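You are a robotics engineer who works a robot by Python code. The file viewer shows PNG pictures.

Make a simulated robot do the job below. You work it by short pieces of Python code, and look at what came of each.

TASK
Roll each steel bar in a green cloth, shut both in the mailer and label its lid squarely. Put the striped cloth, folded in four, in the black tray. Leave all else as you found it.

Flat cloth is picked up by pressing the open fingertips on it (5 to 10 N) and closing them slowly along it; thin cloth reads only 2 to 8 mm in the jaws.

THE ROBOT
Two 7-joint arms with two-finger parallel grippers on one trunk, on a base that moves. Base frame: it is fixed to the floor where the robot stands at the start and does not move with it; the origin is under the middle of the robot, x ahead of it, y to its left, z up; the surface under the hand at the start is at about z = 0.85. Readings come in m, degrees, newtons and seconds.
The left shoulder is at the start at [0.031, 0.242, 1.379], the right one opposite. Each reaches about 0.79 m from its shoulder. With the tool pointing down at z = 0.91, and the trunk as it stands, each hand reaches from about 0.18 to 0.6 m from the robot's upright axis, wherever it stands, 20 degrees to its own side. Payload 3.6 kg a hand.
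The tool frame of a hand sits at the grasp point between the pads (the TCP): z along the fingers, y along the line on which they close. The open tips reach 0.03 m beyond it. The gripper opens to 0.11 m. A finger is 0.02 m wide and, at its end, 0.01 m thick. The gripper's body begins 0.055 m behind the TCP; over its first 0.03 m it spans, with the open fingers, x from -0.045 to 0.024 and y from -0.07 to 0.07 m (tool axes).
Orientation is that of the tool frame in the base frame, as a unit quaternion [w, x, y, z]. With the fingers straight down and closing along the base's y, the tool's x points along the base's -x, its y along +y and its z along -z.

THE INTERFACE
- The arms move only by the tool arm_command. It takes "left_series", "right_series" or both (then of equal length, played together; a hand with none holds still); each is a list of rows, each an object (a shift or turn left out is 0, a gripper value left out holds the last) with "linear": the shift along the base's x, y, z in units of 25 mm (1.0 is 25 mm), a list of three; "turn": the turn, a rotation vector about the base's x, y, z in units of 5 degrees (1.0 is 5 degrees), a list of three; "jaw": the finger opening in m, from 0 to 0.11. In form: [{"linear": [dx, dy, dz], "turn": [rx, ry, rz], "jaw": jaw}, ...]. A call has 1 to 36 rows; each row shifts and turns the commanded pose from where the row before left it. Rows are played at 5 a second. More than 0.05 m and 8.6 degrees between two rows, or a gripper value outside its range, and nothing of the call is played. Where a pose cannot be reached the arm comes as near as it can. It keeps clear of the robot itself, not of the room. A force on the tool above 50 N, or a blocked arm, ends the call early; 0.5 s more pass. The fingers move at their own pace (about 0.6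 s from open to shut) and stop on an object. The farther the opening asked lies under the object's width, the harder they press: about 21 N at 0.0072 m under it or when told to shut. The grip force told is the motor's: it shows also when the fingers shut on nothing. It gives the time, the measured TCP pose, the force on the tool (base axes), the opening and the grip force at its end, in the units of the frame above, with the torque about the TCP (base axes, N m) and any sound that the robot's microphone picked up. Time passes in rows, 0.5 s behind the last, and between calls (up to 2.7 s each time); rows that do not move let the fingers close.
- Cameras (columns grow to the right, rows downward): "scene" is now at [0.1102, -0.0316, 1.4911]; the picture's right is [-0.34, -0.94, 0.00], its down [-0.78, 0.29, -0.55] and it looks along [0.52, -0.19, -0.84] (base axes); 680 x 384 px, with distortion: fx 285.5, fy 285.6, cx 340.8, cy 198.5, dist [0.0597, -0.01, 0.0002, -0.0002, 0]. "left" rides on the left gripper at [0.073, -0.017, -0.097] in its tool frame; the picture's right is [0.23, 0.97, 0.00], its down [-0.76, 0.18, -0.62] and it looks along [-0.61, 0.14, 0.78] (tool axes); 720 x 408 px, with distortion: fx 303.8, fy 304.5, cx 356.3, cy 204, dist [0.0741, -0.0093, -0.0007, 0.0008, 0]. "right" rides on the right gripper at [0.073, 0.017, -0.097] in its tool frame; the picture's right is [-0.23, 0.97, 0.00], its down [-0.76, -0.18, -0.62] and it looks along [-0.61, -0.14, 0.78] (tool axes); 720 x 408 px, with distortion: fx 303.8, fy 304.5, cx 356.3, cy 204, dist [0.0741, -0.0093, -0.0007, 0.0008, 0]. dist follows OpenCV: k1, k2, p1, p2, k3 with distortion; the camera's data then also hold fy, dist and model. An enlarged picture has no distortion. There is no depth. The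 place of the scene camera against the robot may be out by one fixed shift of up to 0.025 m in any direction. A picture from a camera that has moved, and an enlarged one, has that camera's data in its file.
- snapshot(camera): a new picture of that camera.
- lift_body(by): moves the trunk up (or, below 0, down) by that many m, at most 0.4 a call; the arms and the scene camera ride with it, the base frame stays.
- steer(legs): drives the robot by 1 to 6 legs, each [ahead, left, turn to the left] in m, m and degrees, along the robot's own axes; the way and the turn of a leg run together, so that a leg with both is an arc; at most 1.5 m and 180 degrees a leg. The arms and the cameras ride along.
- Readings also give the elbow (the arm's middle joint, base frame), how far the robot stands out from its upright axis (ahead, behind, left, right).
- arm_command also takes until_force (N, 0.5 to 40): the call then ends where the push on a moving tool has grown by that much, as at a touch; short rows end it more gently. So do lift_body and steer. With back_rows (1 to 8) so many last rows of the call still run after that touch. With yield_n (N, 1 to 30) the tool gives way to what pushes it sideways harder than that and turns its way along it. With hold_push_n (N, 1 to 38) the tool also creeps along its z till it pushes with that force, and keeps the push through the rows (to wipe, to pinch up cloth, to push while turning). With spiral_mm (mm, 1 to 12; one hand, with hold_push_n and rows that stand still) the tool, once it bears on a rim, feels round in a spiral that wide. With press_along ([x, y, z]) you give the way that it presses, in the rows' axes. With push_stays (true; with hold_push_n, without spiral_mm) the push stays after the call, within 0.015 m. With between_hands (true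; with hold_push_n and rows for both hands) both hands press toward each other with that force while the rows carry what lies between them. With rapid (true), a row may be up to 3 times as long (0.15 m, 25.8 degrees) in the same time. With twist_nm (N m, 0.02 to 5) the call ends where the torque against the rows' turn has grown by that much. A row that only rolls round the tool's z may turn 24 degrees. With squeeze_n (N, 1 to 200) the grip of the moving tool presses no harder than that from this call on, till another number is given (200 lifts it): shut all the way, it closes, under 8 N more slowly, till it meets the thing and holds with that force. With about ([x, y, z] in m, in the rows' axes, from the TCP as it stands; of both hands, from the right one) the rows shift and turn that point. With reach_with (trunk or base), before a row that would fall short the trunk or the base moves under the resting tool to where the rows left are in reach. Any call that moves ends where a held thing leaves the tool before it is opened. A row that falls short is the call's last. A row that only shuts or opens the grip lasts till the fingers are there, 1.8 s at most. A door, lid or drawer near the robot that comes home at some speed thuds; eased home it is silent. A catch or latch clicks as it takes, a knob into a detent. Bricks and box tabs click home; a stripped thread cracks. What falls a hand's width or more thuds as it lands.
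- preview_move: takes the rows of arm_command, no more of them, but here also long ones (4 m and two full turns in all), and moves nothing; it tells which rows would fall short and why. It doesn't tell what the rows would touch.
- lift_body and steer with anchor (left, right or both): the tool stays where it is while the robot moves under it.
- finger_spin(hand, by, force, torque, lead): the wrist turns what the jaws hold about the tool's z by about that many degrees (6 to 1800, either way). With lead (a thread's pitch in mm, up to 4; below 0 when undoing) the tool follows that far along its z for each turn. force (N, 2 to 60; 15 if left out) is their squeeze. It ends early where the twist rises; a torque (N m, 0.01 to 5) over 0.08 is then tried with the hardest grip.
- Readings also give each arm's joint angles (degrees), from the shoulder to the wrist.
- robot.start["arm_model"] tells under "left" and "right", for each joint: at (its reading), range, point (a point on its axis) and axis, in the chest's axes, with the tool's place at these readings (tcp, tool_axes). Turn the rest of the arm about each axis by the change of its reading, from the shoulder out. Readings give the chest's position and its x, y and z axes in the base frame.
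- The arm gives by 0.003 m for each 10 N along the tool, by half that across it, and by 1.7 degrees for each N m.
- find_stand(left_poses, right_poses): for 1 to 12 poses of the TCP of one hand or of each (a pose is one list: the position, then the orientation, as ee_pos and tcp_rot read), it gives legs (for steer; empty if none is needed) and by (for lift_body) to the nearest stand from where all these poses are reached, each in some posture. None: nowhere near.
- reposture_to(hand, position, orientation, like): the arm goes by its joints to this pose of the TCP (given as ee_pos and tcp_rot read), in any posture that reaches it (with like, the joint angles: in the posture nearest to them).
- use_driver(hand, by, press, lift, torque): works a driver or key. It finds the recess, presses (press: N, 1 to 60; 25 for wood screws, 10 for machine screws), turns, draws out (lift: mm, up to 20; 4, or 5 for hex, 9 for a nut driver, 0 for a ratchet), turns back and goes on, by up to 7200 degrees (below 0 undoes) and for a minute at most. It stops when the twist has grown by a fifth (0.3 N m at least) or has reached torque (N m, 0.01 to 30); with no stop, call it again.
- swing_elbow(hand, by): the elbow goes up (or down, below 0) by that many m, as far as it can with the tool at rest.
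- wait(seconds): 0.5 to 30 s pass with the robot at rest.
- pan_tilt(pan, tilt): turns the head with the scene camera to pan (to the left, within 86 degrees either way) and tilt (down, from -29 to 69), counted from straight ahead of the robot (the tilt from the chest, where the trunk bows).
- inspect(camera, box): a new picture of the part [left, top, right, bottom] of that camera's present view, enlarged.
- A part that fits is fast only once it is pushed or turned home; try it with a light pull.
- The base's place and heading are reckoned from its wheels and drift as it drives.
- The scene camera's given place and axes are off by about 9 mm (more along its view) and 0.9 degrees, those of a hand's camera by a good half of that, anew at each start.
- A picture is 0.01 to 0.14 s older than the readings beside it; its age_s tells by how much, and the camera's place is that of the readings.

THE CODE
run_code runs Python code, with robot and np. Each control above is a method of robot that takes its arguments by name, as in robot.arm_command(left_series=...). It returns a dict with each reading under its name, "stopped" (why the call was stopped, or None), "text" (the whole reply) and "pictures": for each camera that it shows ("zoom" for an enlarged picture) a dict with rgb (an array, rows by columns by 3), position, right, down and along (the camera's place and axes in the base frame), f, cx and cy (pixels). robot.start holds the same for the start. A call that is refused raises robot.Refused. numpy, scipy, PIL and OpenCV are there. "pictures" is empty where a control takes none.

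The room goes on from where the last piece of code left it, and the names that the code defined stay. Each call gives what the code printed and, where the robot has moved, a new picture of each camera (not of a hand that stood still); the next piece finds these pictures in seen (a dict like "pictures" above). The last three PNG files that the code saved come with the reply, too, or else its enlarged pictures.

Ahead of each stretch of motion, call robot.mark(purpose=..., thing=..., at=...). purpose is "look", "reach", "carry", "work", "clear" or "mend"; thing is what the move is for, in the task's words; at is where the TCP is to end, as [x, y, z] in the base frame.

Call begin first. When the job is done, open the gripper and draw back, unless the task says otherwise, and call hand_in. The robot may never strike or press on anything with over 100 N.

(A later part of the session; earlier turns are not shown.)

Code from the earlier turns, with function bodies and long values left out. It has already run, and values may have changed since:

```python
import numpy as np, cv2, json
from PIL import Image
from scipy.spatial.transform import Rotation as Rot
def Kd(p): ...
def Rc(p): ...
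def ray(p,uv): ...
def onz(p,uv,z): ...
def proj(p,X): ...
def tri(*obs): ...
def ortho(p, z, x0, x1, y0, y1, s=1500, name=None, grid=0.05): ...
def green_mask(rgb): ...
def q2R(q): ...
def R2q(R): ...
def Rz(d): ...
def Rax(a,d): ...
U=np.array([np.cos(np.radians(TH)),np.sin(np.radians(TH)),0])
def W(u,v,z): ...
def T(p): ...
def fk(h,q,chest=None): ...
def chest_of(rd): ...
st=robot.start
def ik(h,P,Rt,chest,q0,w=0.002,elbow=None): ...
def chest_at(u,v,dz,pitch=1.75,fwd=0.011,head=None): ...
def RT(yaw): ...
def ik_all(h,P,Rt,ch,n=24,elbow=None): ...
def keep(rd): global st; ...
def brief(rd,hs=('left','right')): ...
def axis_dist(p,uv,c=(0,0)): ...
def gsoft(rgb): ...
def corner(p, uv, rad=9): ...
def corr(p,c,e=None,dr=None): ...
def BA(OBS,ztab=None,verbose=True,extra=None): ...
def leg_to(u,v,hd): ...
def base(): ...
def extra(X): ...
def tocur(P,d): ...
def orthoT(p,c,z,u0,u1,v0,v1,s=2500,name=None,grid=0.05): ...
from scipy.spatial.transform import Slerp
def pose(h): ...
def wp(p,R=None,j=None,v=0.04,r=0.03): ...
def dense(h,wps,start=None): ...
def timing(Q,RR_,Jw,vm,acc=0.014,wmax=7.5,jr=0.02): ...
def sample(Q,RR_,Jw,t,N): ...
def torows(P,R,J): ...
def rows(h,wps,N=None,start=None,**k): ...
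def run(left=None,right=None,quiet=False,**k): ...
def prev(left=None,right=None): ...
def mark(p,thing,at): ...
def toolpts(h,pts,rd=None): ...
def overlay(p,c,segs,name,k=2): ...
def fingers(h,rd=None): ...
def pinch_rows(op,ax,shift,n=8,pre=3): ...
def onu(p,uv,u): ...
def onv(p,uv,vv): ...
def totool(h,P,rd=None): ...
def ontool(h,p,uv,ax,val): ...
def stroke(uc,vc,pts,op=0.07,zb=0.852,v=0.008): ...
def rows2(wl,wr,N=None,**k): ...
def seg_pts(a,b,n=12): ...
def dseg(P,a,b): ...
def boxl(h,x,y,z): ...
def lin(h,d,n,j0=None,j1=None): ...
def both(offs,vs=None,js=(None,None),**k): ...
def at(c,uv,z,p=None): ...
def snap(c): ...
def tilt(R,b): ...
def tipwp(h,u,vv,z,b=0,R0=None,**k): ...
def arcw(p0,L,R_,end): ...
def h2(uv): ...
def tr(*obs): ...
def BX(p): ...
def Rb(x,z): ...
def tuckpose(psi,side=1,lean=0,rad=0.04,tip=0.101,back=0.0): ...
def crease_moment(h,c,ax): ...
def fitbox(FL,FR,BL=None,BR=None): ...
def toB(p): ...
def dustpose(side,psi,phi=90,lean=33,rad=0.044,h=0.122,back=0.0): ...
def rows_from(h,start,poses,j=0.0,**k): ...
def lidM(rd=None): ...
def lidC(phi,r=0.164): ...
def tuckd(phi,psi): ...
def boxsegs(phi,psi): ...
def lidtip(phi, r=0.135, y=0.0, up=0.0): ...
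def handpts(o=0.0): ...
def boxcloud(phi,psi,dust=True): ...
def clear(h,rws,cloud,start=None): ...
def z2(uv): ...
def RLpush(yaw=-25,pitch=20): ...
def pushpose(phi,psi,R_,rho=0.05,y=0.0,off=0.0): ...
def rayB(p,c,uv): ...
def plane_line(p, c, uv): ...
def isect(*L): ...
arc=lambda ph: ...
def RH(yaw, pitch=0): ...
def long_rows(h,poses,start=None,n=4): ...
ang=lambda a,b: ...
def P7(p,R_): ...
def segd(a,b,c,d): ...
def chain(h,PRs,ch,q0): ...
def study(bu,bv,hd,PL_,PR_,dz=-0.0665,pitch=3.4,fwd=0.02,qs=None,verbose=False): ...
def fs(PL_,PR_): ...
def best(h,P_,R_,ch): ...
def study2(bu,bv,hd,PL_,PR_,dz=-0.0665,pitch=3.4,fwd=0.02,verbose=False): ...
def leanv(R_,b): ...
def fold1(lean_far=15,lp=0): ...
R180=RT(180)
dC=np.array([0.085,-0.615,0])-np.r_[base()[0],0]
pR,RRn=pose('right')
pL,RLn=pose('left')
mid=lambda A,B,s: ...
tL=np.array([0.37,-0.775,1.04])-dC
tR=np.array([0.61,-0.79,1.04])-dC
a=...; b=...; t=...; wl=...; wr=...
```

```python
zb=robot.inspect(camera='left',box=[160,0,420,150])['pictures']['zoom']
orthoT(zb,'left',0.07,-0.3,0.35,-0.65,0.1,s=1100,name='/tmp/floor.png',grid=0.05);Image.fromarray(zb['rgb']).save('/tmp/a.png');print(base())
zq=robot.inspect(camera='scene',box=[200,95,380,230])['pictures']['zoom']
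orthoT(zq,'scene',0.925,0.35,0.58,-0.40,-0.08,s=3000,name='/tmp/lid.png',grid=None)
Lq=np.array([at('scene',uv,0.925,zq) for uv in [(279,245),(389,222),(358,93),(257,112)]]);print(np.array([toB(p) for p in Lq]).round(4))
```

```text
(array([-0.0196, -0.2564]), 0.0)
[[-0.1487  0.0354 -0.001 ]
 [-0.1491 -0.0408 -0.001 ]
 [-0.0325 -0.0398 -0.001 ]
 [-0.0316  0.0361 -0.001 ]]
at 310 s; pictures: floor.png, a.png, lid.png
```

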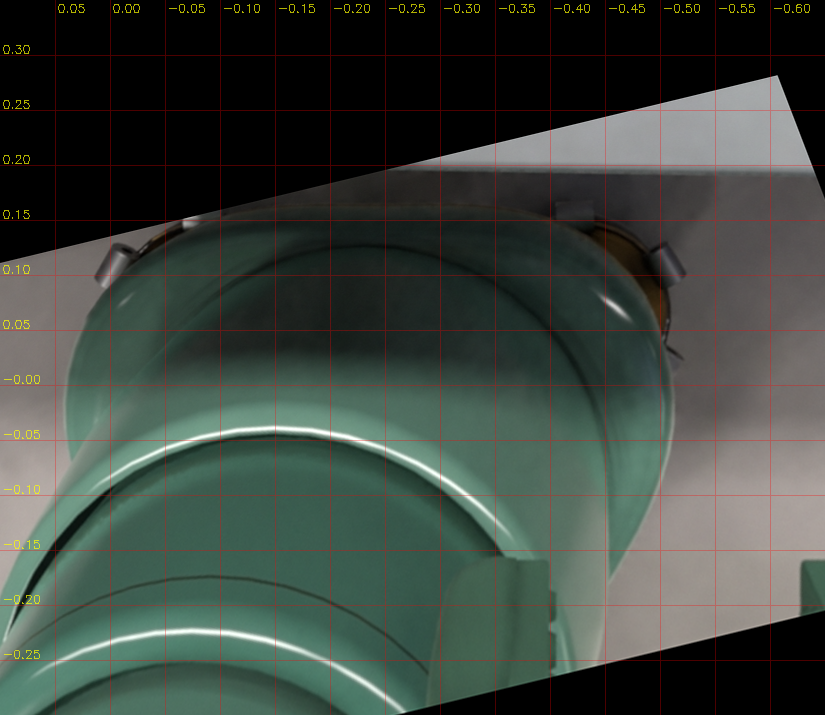

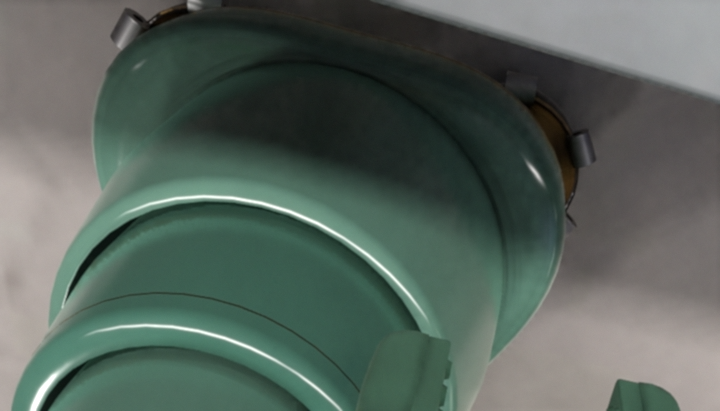

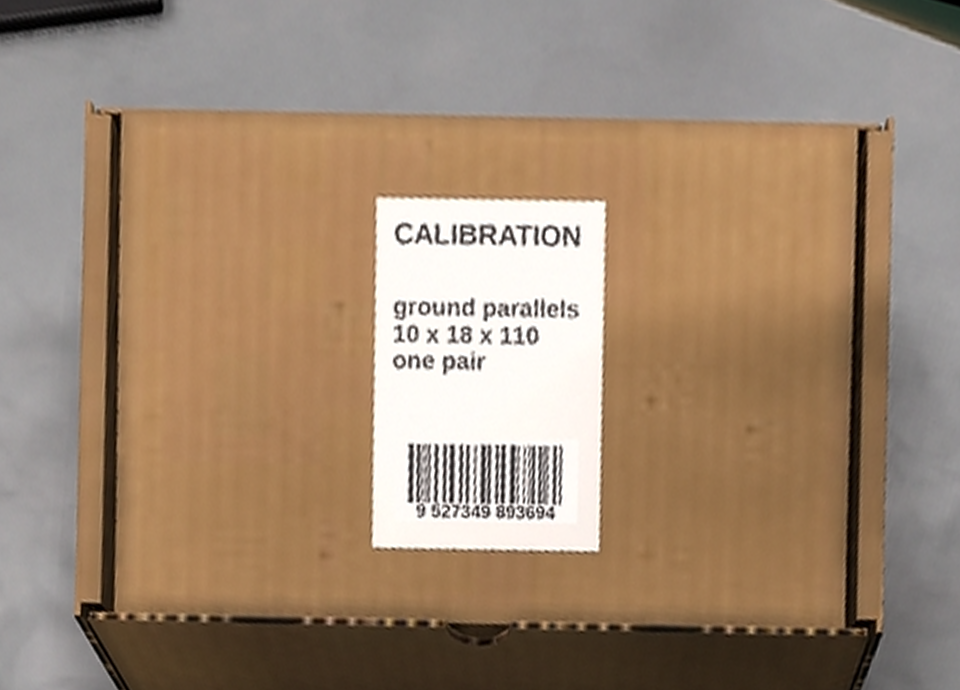

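```python
mark('reach','striped cloth',[0.37,-0.78,0.96])
rd=keep(robot.steer(legs=[leg_to(0.085,-0.62,0)]));brief(rd,['left','right']);print(base())
rd=keep(robot.lift_body(by=-0.085));brief(rd,['left','right']);print(T(st['chest position'])-np.r_[base()[0],0],np.degrees(np.arcsin(-st['chest axes'][0][2])),st['stands out'])
rd=keep(robot.pan_tilt(pan=0,tilt=52))
```

```text
t 312.8 stopped None
left T [ 0.3777 -0.7789  1.0424] F [ 0.6 -0.1 -0.1] open 0.0249 grip 0.1 q [87.5, -16.6, -99.7, 85.6, 114.9, -98.0, -47.1] el [ 0.412 -0.5    1.277]
right T [ 0.6092 -0.7945  1.0391] F [-0.1 -0.4  0.5] open 0.0239 grip 0.0 q [91.7, 29.7, -103.0, 80.3, 118.0, -91.1, -102.3] el [ 0.408 -0.995  1.299]
(array([ 0.0832, -0.6223]), 0.3000000000000007)
t 314.4 stopped None
left T [ 0.3781 -0.78    0.958 ] F [-0.6 -0.4  0.2] open 0.0249 grip 0.0 q [92.0, -17.4, -100.8, 88.8, 115.1, -96.5, -43.8] el [ 0.432 -0.5    1.197]
right T [ 0.6081 -0.7956  0.9541] F [-0.1 -0.4  0. ] open 0.0239 grip 0.1 q [82.2, 32.8, -83.5, 86.4, 112.3, -106.9, -92.9] el [ 0.414 -1.009  1.16 ]
[0.0401 0.0009 1.2282] 6.482515036691312 [0.626, 0.305, 0.309, 0.456]
at 316 s; pictures: scene, right, left
```

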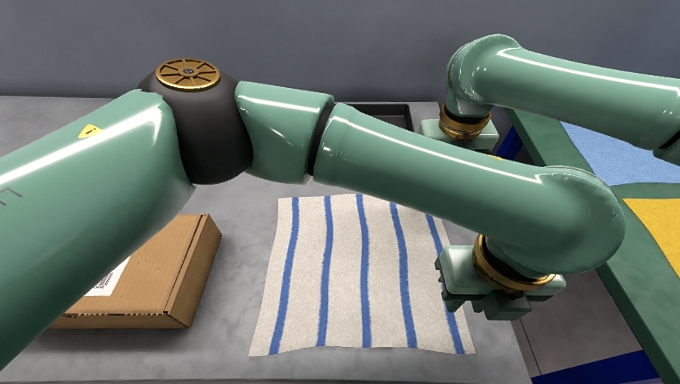

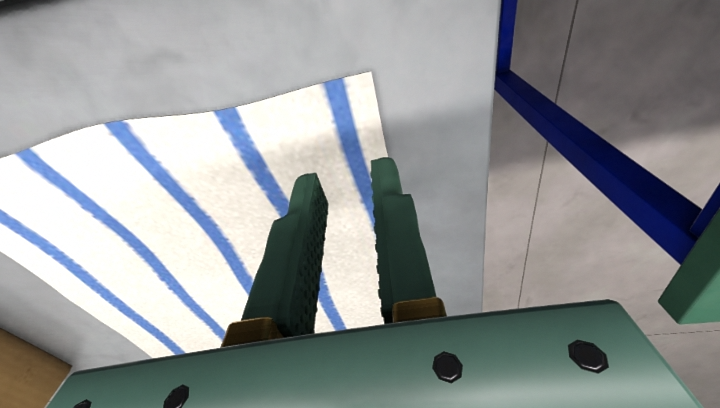

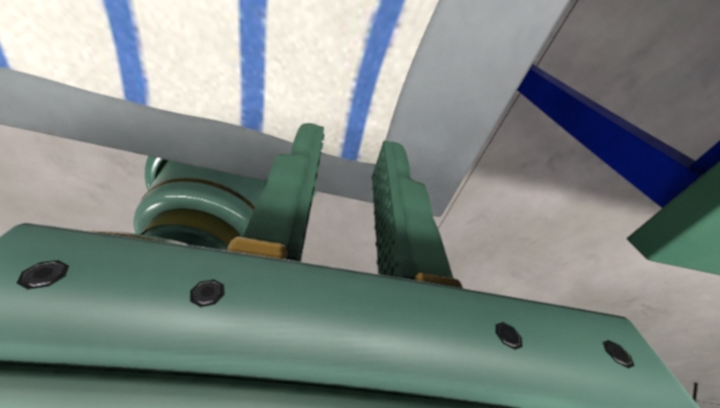

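```python
S13=dict(seen)
zc=0.8525
print('far right (R cam)',at('right',(371.5,71),zc),'edge',at('right',(378,115),zc),at('right',(386,155),zc))
print('near right edge (L cam)',at('left',(386,140),zc),at('left',(402,90),zc),at('left',(438,0),zc),'near edge',at('left',(364,163),zc),at('left',(340,158),zc))
for nm,uv in [('NL',(248,355)),('NR',(475,353)),('FL',(279,198)),('ML',(268,270))]: print(nm,at('scene',uv,zc))
orthoT(seen['scene'],'scene',zc,0.28,0.72,-0.92,-0.40,s=1600,name='/tmp/a.png')
orthoT(seen['right'],'right',zc,0.5,0.72,-0.92,-0.65,s=2500,name='/tmp/b.png',grid=0.02)
orthoT(seen['left'],'left',zc,0.28,0.46,-0.92,-0.65,s=2500,name='/tmp/c.png',grid=0.02)
```

```text
far right (R cam) [ 0.6329 -0.8136  0.8525] edge [ 0.6061 -0.8122  0.8525] [ 0.576  -0.8121  0.8525]
near right edge (L cam) [ 0.3537 -0.8094  0.8525] [ 0.389  -0.809   0.8525] [ 0.4366 -0.8121  0.8525] near edge [ 0.3319 -0.799   0.8525] [ 0.3318 -0.7806  0.8525]
NL [ 0.3304 -0.4696  0.8525]
NR [ 0.3331 -0.8108  0.8525]
FL [ 0.6323 -0.4746  0.8525]
ML [ 0.4652 -0.4772  0.8525]
at 316 s; pictures: a.png, b.png, c.png
```

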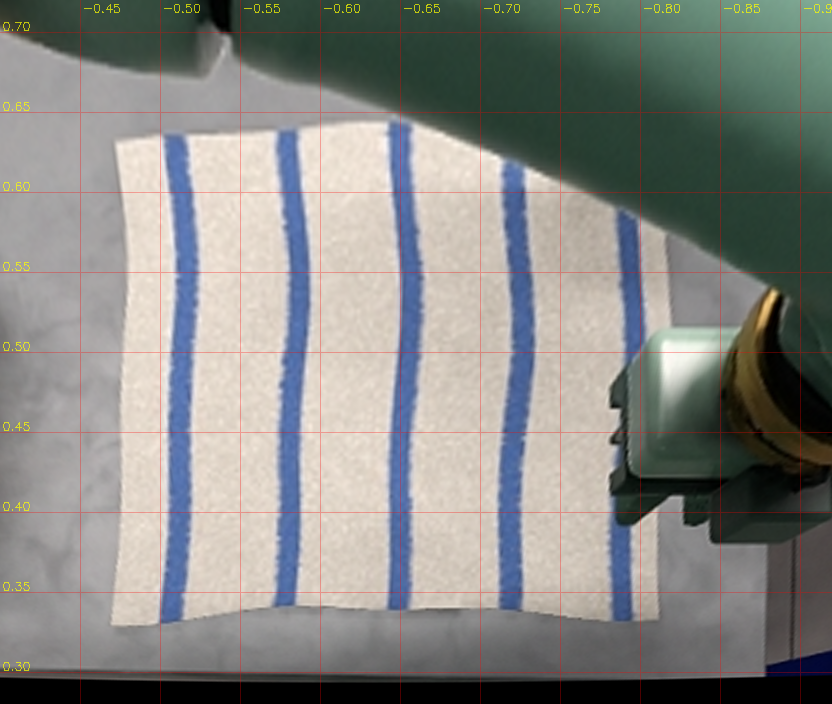

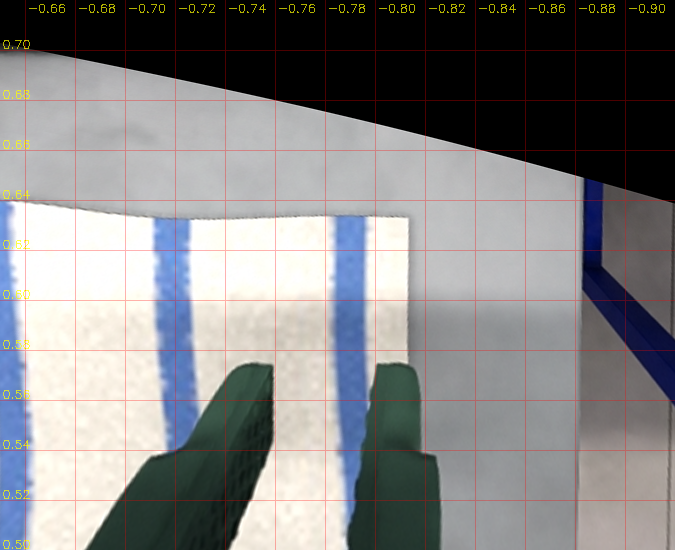

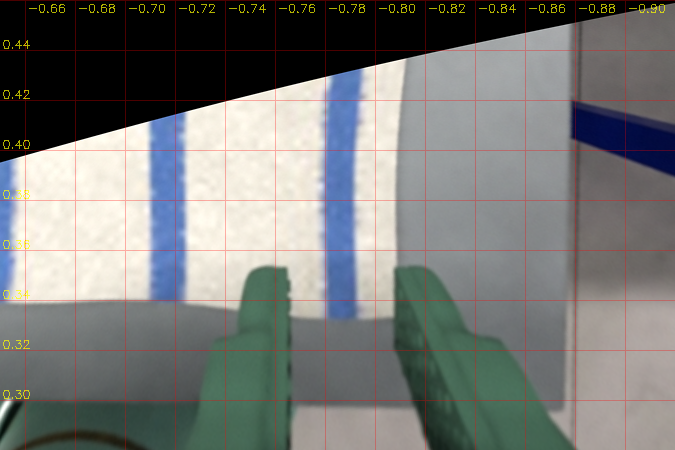

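```python
R180=RT(180);op=0.028
pkL=np.array([0.360,-0.8094+0.004+op/2,0.8848]);pkR=np.array([0.606,-0.8122+0.004+op/2,0.8848])
def tipP(tip,R_): return np.array(tip)-0.03*T(R_[:,2])
def arc1w(p0,vend,uend,lean,spread):
    D=vend-p0[1];pts=((0.035,0.075),(0.38*D,0.13),(0.69*D,0.115),(D-0.007,0.04),(D,0.012));out=[]
    for i,(s_,z_) in enumerate(pts):
        f=min(1,s_/D*1.1);R_=tilt(R180,lean*f)
        out.append(wp(tipP([p0[0]+(uend-p0[0])*f+spread*min(1,i+0.5),p0[1]+s_,0.852+z_],R_),R_,0.0,v=0.025 if i<4 else 0.012,r=0.04))
    return out
aL=[wp(pkL+[0,0,0.02],R180,op,v=0.025,r=0.01),wp(pkL,R180,op,v=0.012)];aR=[wp(pkR+[0,0,0.02],R180,op,v=0.025,r=0.01),wp(pkR,R180,op,v=0.012)]
a0,b0=rows2(aL,aR);prev(a0,b0)
for lean in (10,15,20,25):
    a,b=rows2(aL+arc1w(pkL+[0,0.013,0],-0.487,0.358,0,0),aR+arc1w(pkR+[0,0.013,0],-0.492,0.606,lean,0));print(lean);prev(a,b)
```

```text
preview 5 rows: every row is in reach
10
preview 23 rows: every row is in reach
15
preview 23 rows: every row is in reach
20
preview 23 rows: every row is in reach
25
preview 23 rows: every row is in reach
at 316 s; pictures: scene
```

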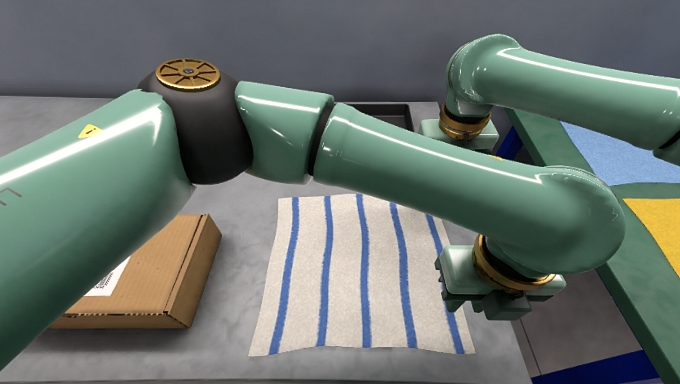

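```python
mark('reach','striped cloth (right corners, both hands)',pkL)
rd=run(a0,b0,squeeze_n=200);print(pkL,pkR)
zl=robot.inspect(camera='left',box=[250,60,470,220])['pictures']['zoom']
zr=robot.inspect(camera='right',box=[250,80,470,240])['pictures']['zoom']
```

```text
t 317.2 stopped None
left T [ 0.3601 -0.7915  0.8848] F [ 0.5 -0.8  0.3] open 0.0286 grip 0.1 q [82.2, -21.0, -107.6, 82.6, 105.1, -91.2, -45.9] el [ 0.414 -0.517  1.146]
right T [ 0.6051 -0.7947  0.8859] F [ 0.2 -0.1  0.7] open 0.0285 grip 0.1 q [74.3, 31.0, -83.5, 82.5, 102.3, -99.4, -97.9] el [ 0.408 -0.998  1.122]
  | left joints allow a turn about the tool's z of: [130.0, -220.0]
  | right joints allow a turn about the tool's z of: [290.0, -70.0]
[ 0.36   -0.7914  0.8848] [ 0.606  -0.7942  0.8848]
at 317 s; pictures: scene, right, left, 484_zoom.png, 485_zoom.png
```

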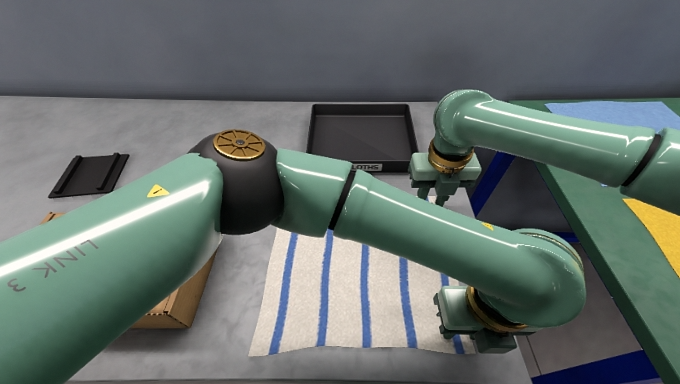

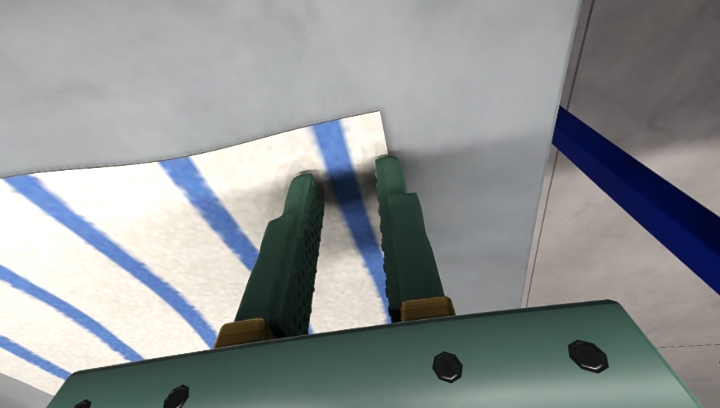

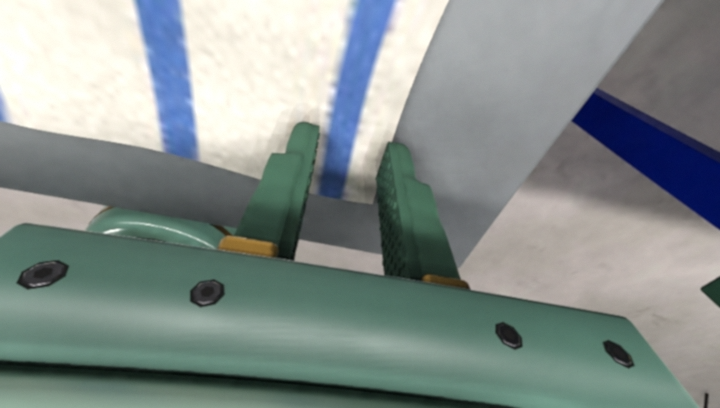

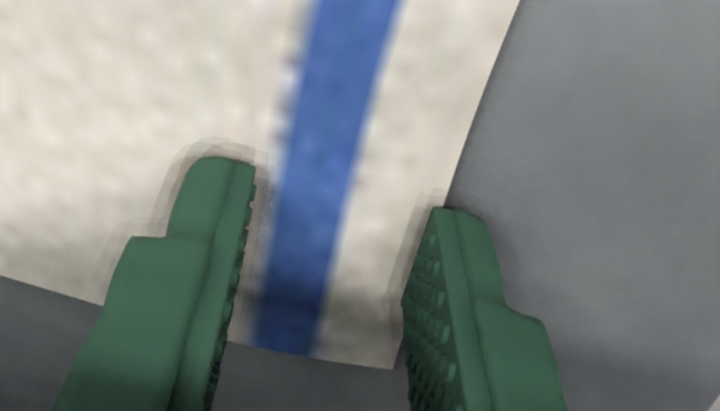

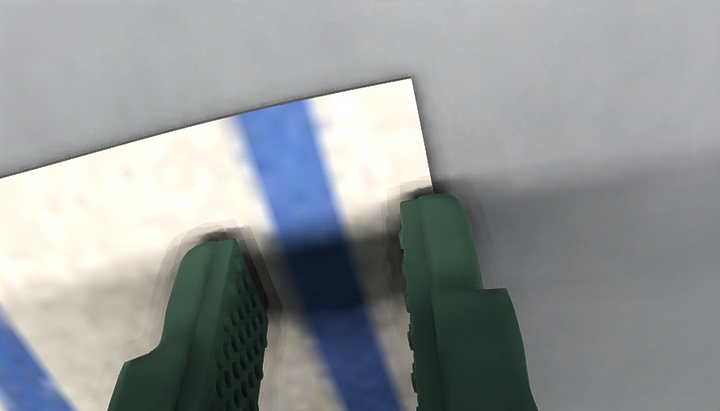

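```python
AV=np.array([0,1.,0])
A=pinch_rows(op,AV,0.013,n=7);B=pinch_rows(op,AV,0.013,n=7)
A[0]=dict(linear=(W(0,0.002,0)/0.025).tolist(),jaw=op);B[0]=dict(linear=(W(0,0,-0.001)/0.025).tolist(),jaw=op)
mark('work','striped cloth (pinch the right corners and fold them to the left edge)',(0.358,-0.487,0.894))
rd=run(A,B,hold_push_n=6)
zl=robot.inspect(camera='left',box=[230,40,490,230])['pictures']['zoom']
zr=robot.inspect(camera='right',box=[230,60,490,250])['pictures']['zoom']
```

```text
t 319.8 stopped None
left T [ 0.362  -0.7769  0.8814] F [ 0.5 -1.4  5.9] open 0.0088 grip 12.5 q [82.5, -18.3, -108.0, 86.2, 104.2, -90.6, -45.0] el [ 0.42  -0.505  1.149]
right T [ 0.6059 -0.781   0.8818] F [-1.6 -1.4  6.7] open 0.0 grip 17.0 q [74.1, 29.0, -83.8, 81.3, 101.7, -99.2, -96.8] el [ 0.411 -0.99   1.12 ]
  | left joints allow a turn about the tool's z of: [130.0, -220.0]
  | right joints allow a turn about the tool's z of: [270.0, -70.0]
at 320 s; pictures: scene, right, left, 488_zoom.png, 489_zoom.png
```

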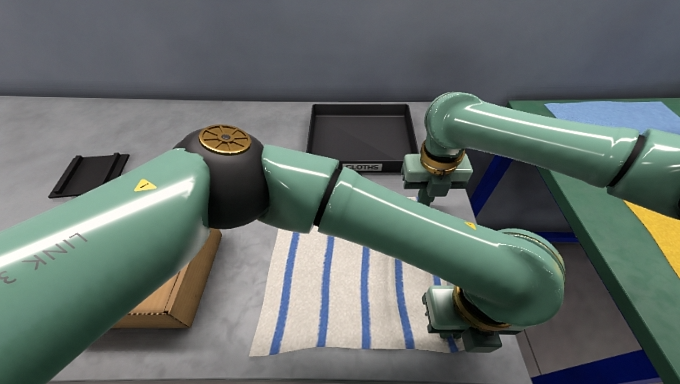

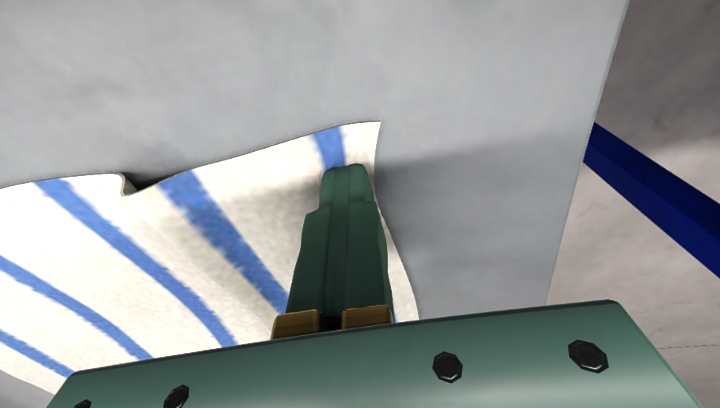

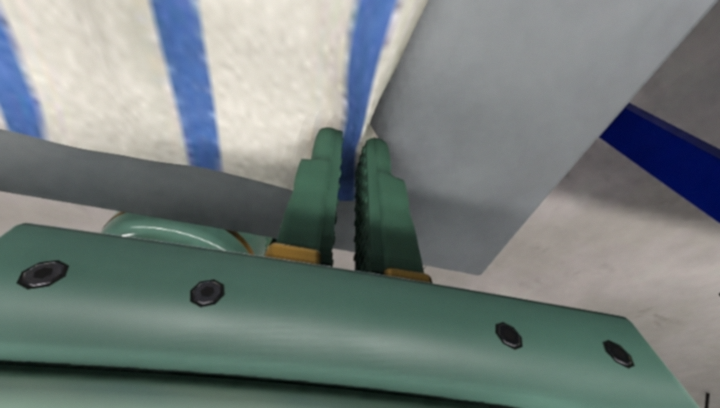

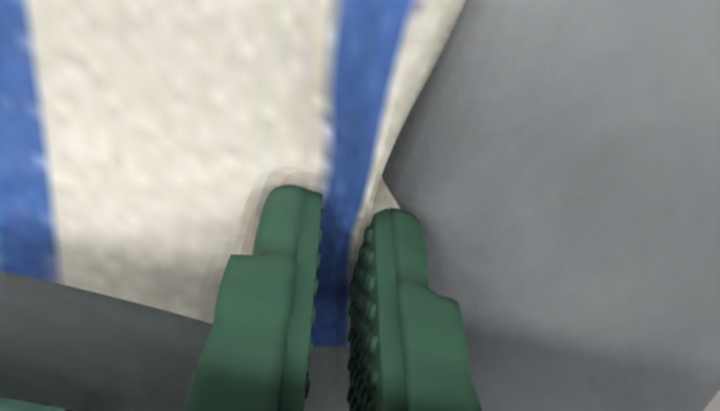

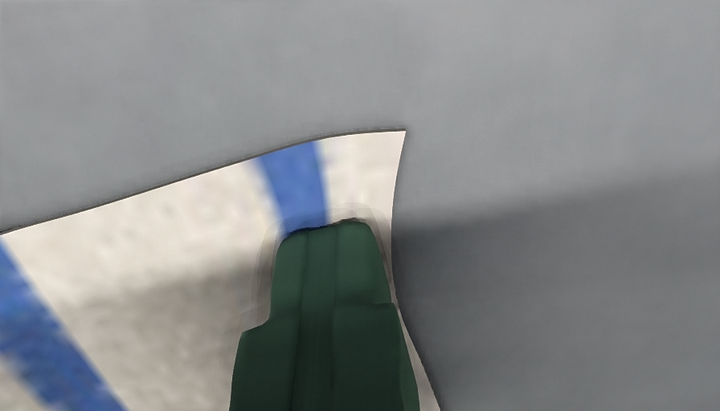

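```python
z1=robot.inspect(camera='right',box=[40,100,300,260])['pictures']['zoom']
z2_=robot.inspect(camera='left',box=[300,60,440,220])['pictures']['zoom']
orthoT(seen['right'],'right',0.8525,0.48,0.68,-0.86,-0.62,s=3000,name='/tmp/b.png',grid=0.02)
Image.fromarray(z1['rgb']).save('/tmp/a.png');Image.fromarray(z2_['rgb']).save('/tmp/c.png')
```

```text
at 320 s; pictures: b.png, a.png, c.png
```

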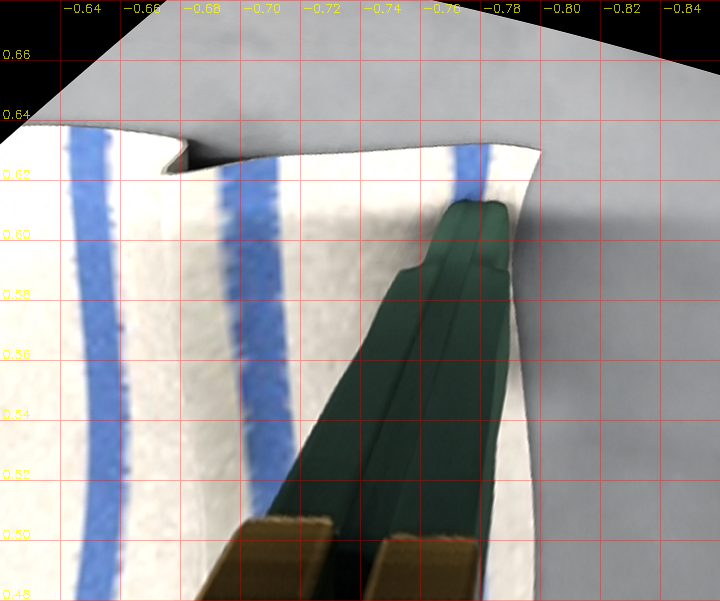

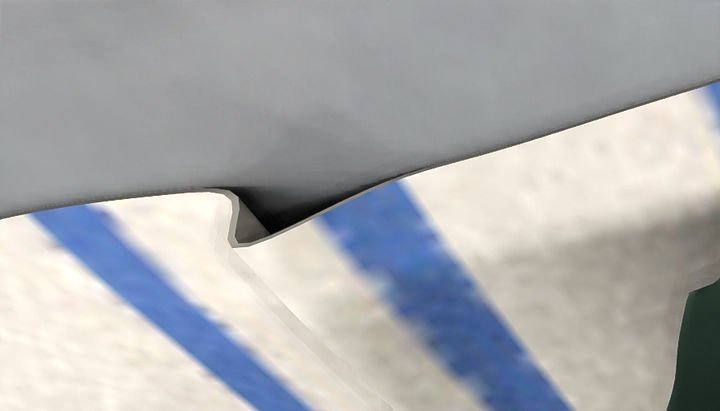

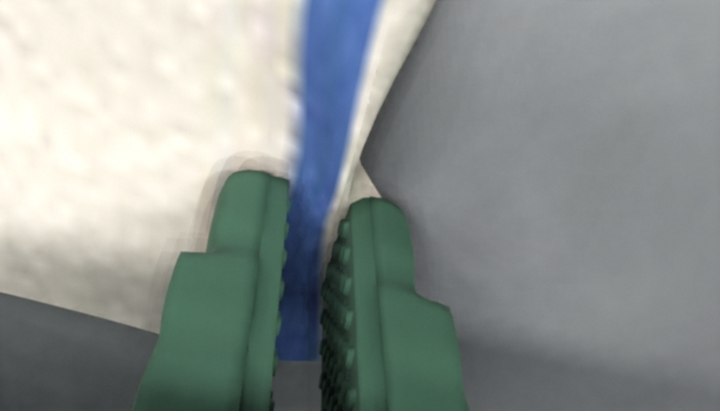

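```python
pR,RRn=pose('right');op2=0.046
eR=-0.792;tg=np.array([0.605,eR+0.004+op2/2,0.8852])
mark('mend','striped cloth (far right corner)',tg)
b=[dict(linear=[0,0,0.2],jaw=0.0),dict(linear=[0,0,0.28],jaw=0.008)]
p1=pR+[0,0,0.012]
b+=lin('right',(tg+[0,0,0.009])-p1,3,0.008,op2)+lin('right',[0,0,-0.009],3,op2,op2)
rd=run(None,b);brief(rd,['left'])
zr=robot.inspect(camera='right',box=[200,60,490,260])['pictures']['zoom']
zl=robot.inspect(camera='left',box=[270,60,470,220])['pictures']['zoom']
```

```text
t 321.7 stopped None
right T [ 0.6037 -0.7646  0.883 ] F [-0.5  0.6  0.4] open 0.0455 grip 0.1 q [74.4, 26.9, -84.1, 80.9, 101.9, -99.8, -95.2] el [ 0.413 -0.982  1.118]
  | right joints allow a turn about the tool's z of: [270.0, -80.0]
t 321.7 stopped None
left T [ 0.362  -0.7769  0.8814] F [ 1.2 -0.9  5.7] open 0.0089 grip 12.7 q [82.5, -18.3, -107.9, 86.2, 104.3, -90.6, -45.0] el [ 0.422 -0.504  1.148]
  | right joints allow a turn about the tool's z of: [270.0, -80.0]
at 322 s; pictures: scene, right, 494_zoom.png, 495_zoom.png
```

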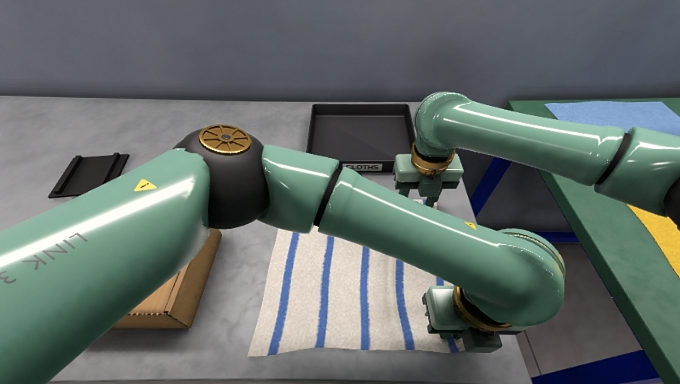

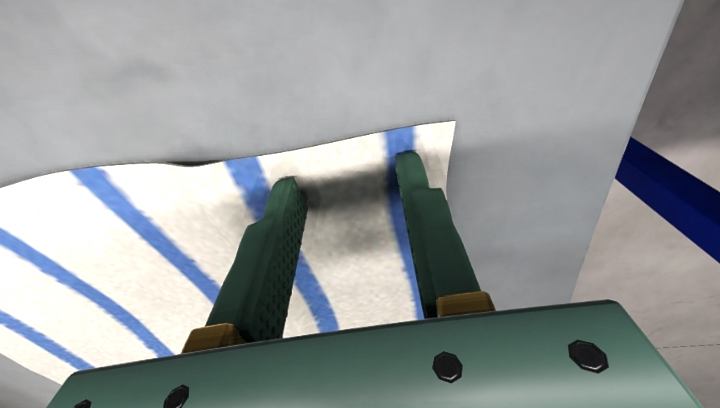

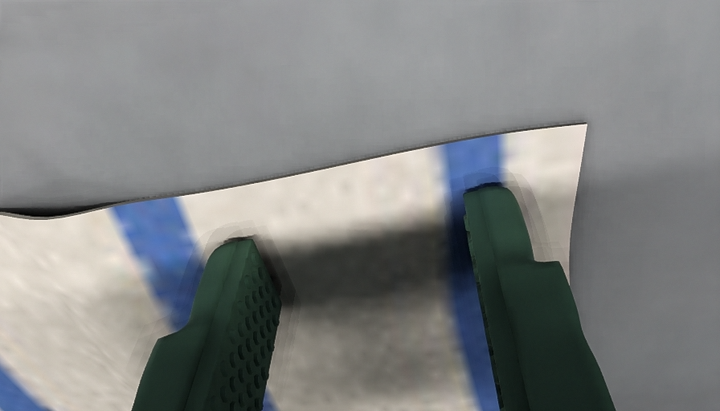

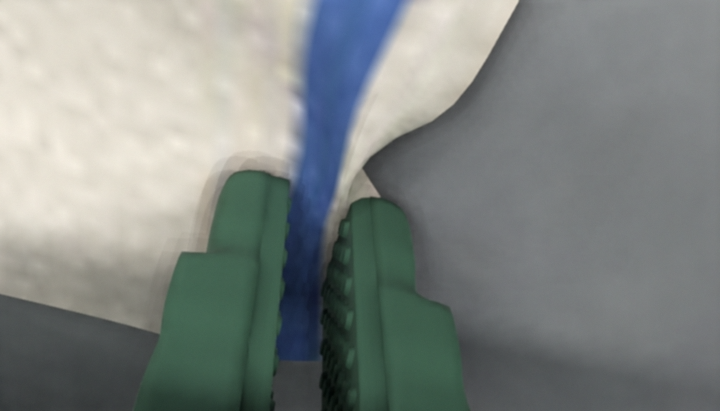

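```python
eR=at('right',(575,200),0.8525,zr);print(eR,at('right',(586,125),0.8525,zr))
pR,RRn=pose('right');pL,RLn=pose('left')
tg=np.array([0.605,eR[1]+0.004+op2/2,0.885]);print(tg)
b=lin('right',[0,0,0.006],2,op2,op2)+lin('right',tg-pR+[0,0,-0.002],3,op2,op2)+lin('right',[0,0,-0.004],2,op2,op2)
a=lin('left',[0,-0.002,0.014],7,0,0)
rd=run(a,b)
zr=robot.inspect(camera='right',box=[200,60,490,260])['pictures']['zoom']
zl=robot.inspect(camera='left',box=[230,40,490,230])['pictures']['zoom']
```

```text
[ 0.603  -0.8107  0.8525] [ 0.6201 -0.8137  0.8525]
[ 0.605  -0.7837  0.885 ]
t 323.6 stopped None
left T [ 0.3616 -0.7785  0.8929] F [-0.1  0.4  0. ] open 0.0018 grip 20.9 q [84.0, -18.5, -107.0, 86.8, 106.0, -91.6, -44.4] el [ 0.422 -0.508  1.156]
right T [ 0.6064 -0.7825  0.8847] F [ 0.4  0.9 -0.5] open 0.0455 grip 0.0 q [74.2, 29.5, -83.4, 81.7, 102.1, -99.8, -97.1] el [ 0.409 -0.994  1.122]
  | left joints allow a turn about the tool's z of: [130.0, -220.0]
  | right joints allow a turn about the tool's z of: [290.0, -70.0]
at 324 s; pictures: scene, right, left, 498_zoom.png, 499_zoom.png
```

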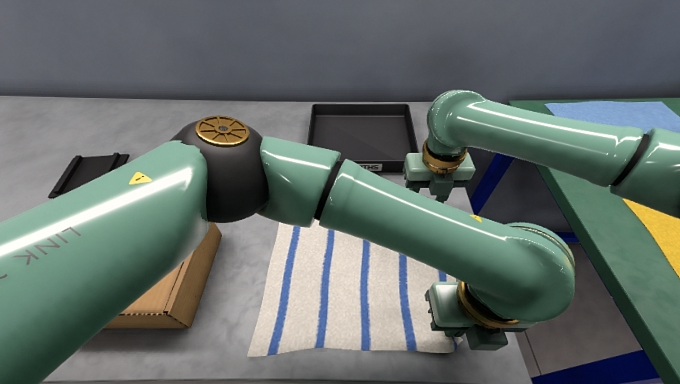

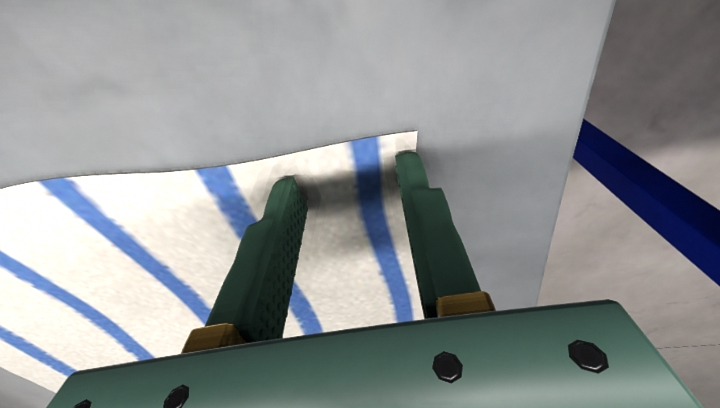

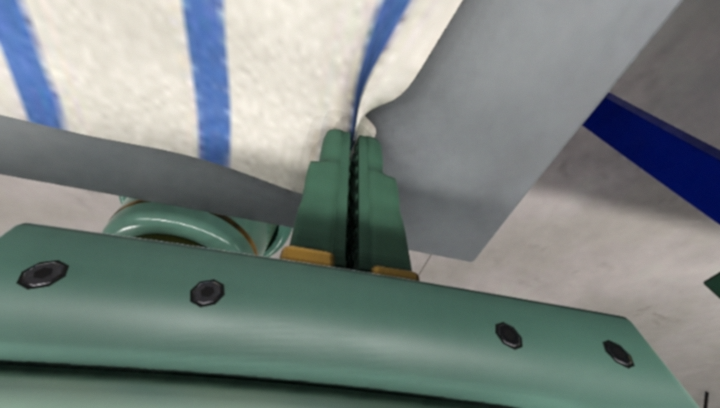

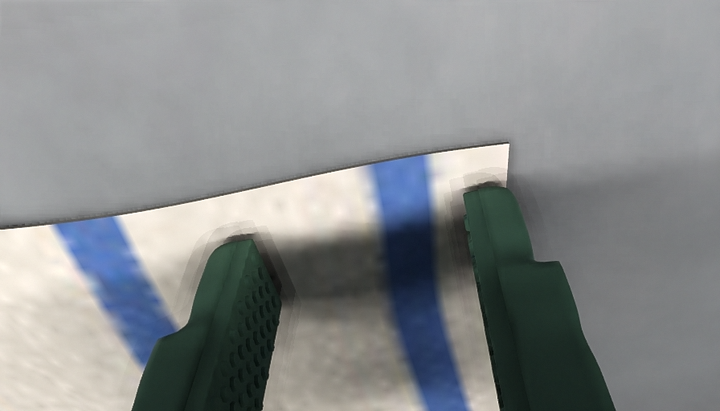

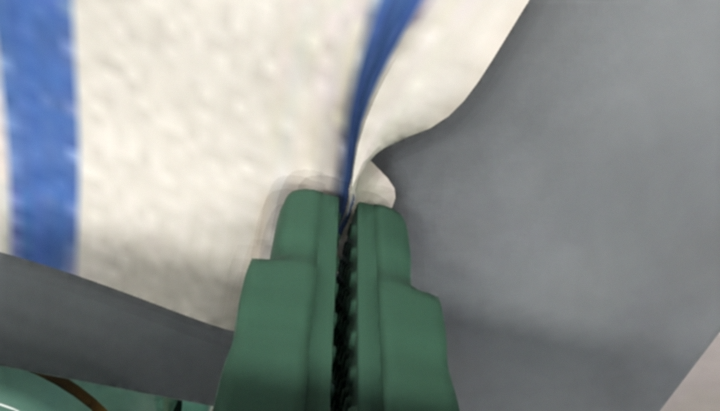

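```python
B=pinch_rows(op2,AV,0.019,n=9);B[0]=dict(linear=(W(-0.004,-0.002,0)/0.025).tolist(),jaw=op2)
mark('work','striped cloth (pinch the far right corner)',(0.602,-0.765,0.882))
rd=run(None,B,hold_push_n=6)
zr=robot.inspect(camera='right',box=[200,60,490,260])['pictures']['zoom']
```

```text
t 326.6 stopped None
right T [ 0.6028 -0.7687  0.8813] F [ 0.  -1.7  6.4] open 0.0054 grip 3.4 q [74.0, 27.6, -83.9, 81.8, 101.1, -99.5, -95.2] el [ 0.412 -0.981  1.117]
  | right joints allow a turn about the tool's z of: [270.0, -70.0]
at 327 s; pictures: scene, right, 502_zoom.png
```

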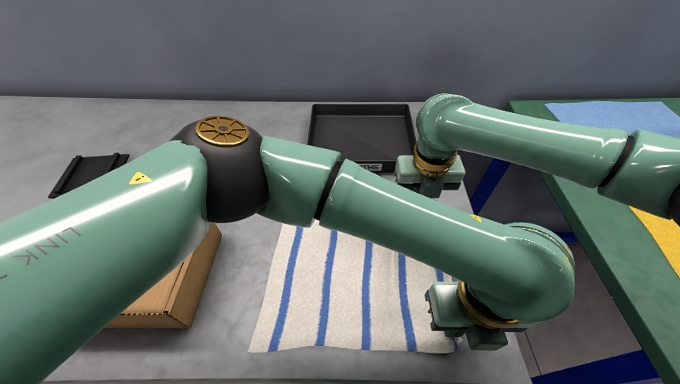

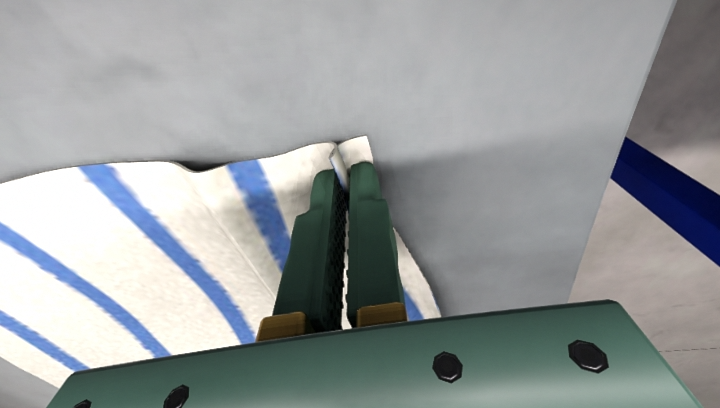

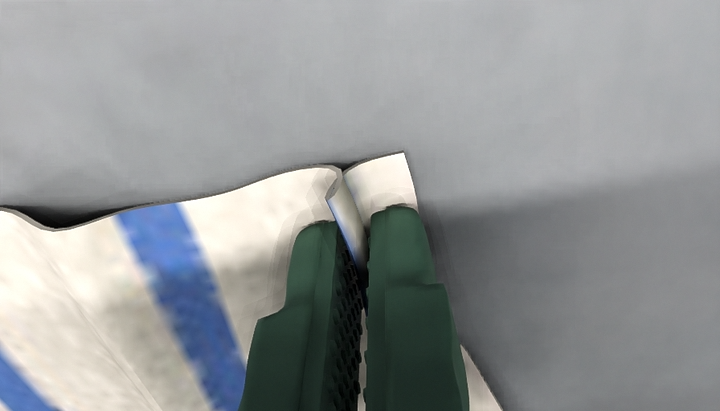

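```python
print('NL',at('scene',(248.5,352),zc))
mark('work','striped cloth (first fold)',(0.36,-0.50,0.894))
rd=run(None,lin('right',[0,0,0.004],2,0,0)+lin('right',[0.002,0,0.009],2,0,0))
if st['right_opening']>0.001 and st['left_opening']>0.001:
    pL,_=pose('left');pR,_=pose('right')
    wl=arc1w(np.array([0.361,pL[1],0]),-0.503,0.360,0,0);wr=arc1w(np.array([0.607,pR[1]-0.008,0]),-0.507,0.611,10,0)
    a,b=rows2(wl,wr);t=prev(a,b)
    if 'every row' in t:
        rd=run(a,b)
        zr=robot.inspect(camera='right',box=[160,40,620,300])['pictures']['zoom']
        zl=robot.inspect(camera='left',box=[160,0,620,260])['pictures']['zoom']
```

```text
NL [ 0.3341 -0.4695  0.8525]
t 327.7 stopped None
right T [ 0.6048 -0.7669  0.8913] F [-0.8 -0.  -0.5] open 0.0023 grip 20.5 q [75.1, 27.7, -83.7, 82.3, 102.6, -100.8, -94.2] el [ 0.413 -0.984  1.122]
  | right joints allow a turn about the tool's z of: [270.0, -80.0]
preview 18 rows: every row is in reach
t 331.8 stopped None
left T [ 0.361  -0.5023  0.8935] F [0.6 0.3 0.1] open 0.0018 grip 20.9 q [84.9, 34.1, -112.1, 134.7, 89.7, -92.3, -46.8] el [ 0.407 -0.226  1.16 ]
right T [ 0.6041 -0.5088  0.8942] F [-2.3 -0.4  0.4] open 0.0023 grip 21.1 q [77.1, -15.6, -88.6, 46.9, 90.6, -92.6, -87.0] el [ 0.419 -0.75   1.131]
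  | left joints allow a turn about the tool's z of: [120.0, -210.0]
  | right joints allow a turn about the tool's z of: [260.0, -80.0]
at 332 s; pictures: scene, right, left, 507_zoom.png, 508_zoom.png
```

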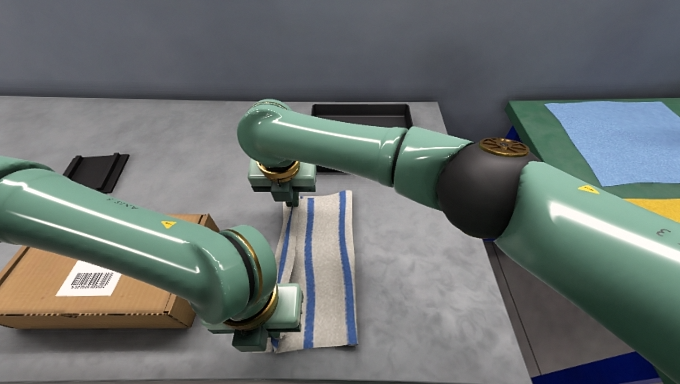

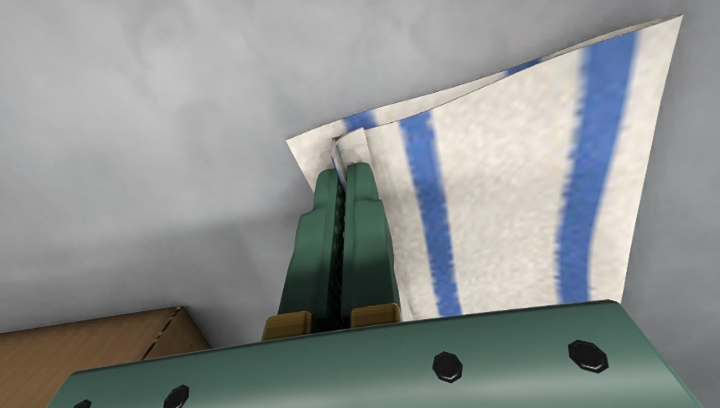

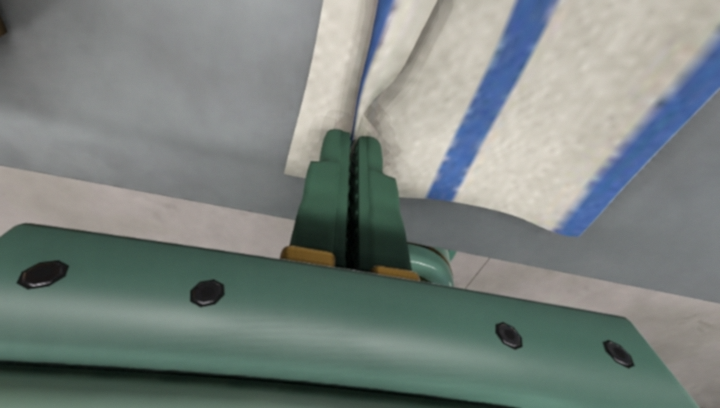

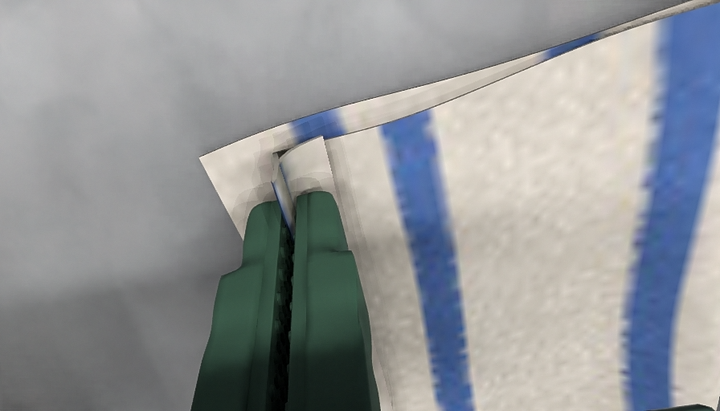

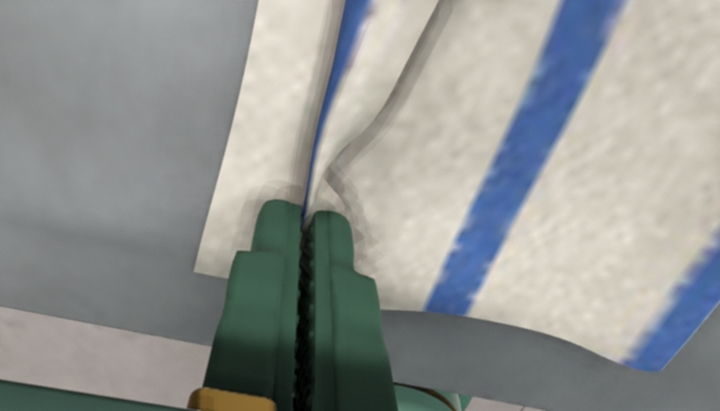

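```python
print('L: corner',at('left',(194,271),zc,zl),'edge',at('left',(258,0),zc,zl),'crease',at('left',(660,371),zc+0.004,zl),'stripes',at('left',(447,311),zc+.004,zl),at('left',(642,365),zc+.005,zl))
print('R: corner',at('right',(199,157),zc,zr),'crease',at('right',(682,14),zc+0.004),'stripes',at('right',(405,120),zc+.004,zr),at('right',(610,38),zc+.005),'lower stripe',at('right',(313,116),zc,zr))
zs=robot.inspect(camera='scene',box=[220,170,400,370])['pictures']['zoom']
orthoT(zs,'scene',0.854,0.30,0.68,-0.72,-0.42,s=2200,name='/tmp/a.png',grid=0.02)
orthoT(seen['right'],'right',0.854,0.48,0.68,-0.70,-0.44,s=3000,name='/tmp/b.png',grid=0.02)
orthoT(seen['left'],'left',0.854,0.29,0.46,-0.70,-0.44,s=3000,name='/tmp/c.png',grid=0.02)
```

```text
L: corner [ 0.3355 -0.4727  0.8525] edge [ 0.4128 -0.4802  0.8525] crease [ 0.3344 -0.6435  0.8565] stripes [ 0.3421 -0.5562  0.8565] [ 0.3363 -0.634   0.8575]
R: corner [ 0.6319 -0.4797  0.8525] crease [ 0.6421 -0.6362  0.8565] stripes [ 0.6298 -0.5416  0.8565] [ 0.641  -0.6143  0.8575] lower stripe [ 0.6359 -0.5164  0.8525]
at 332 s; pictures: a.png, b.png, c.png
```

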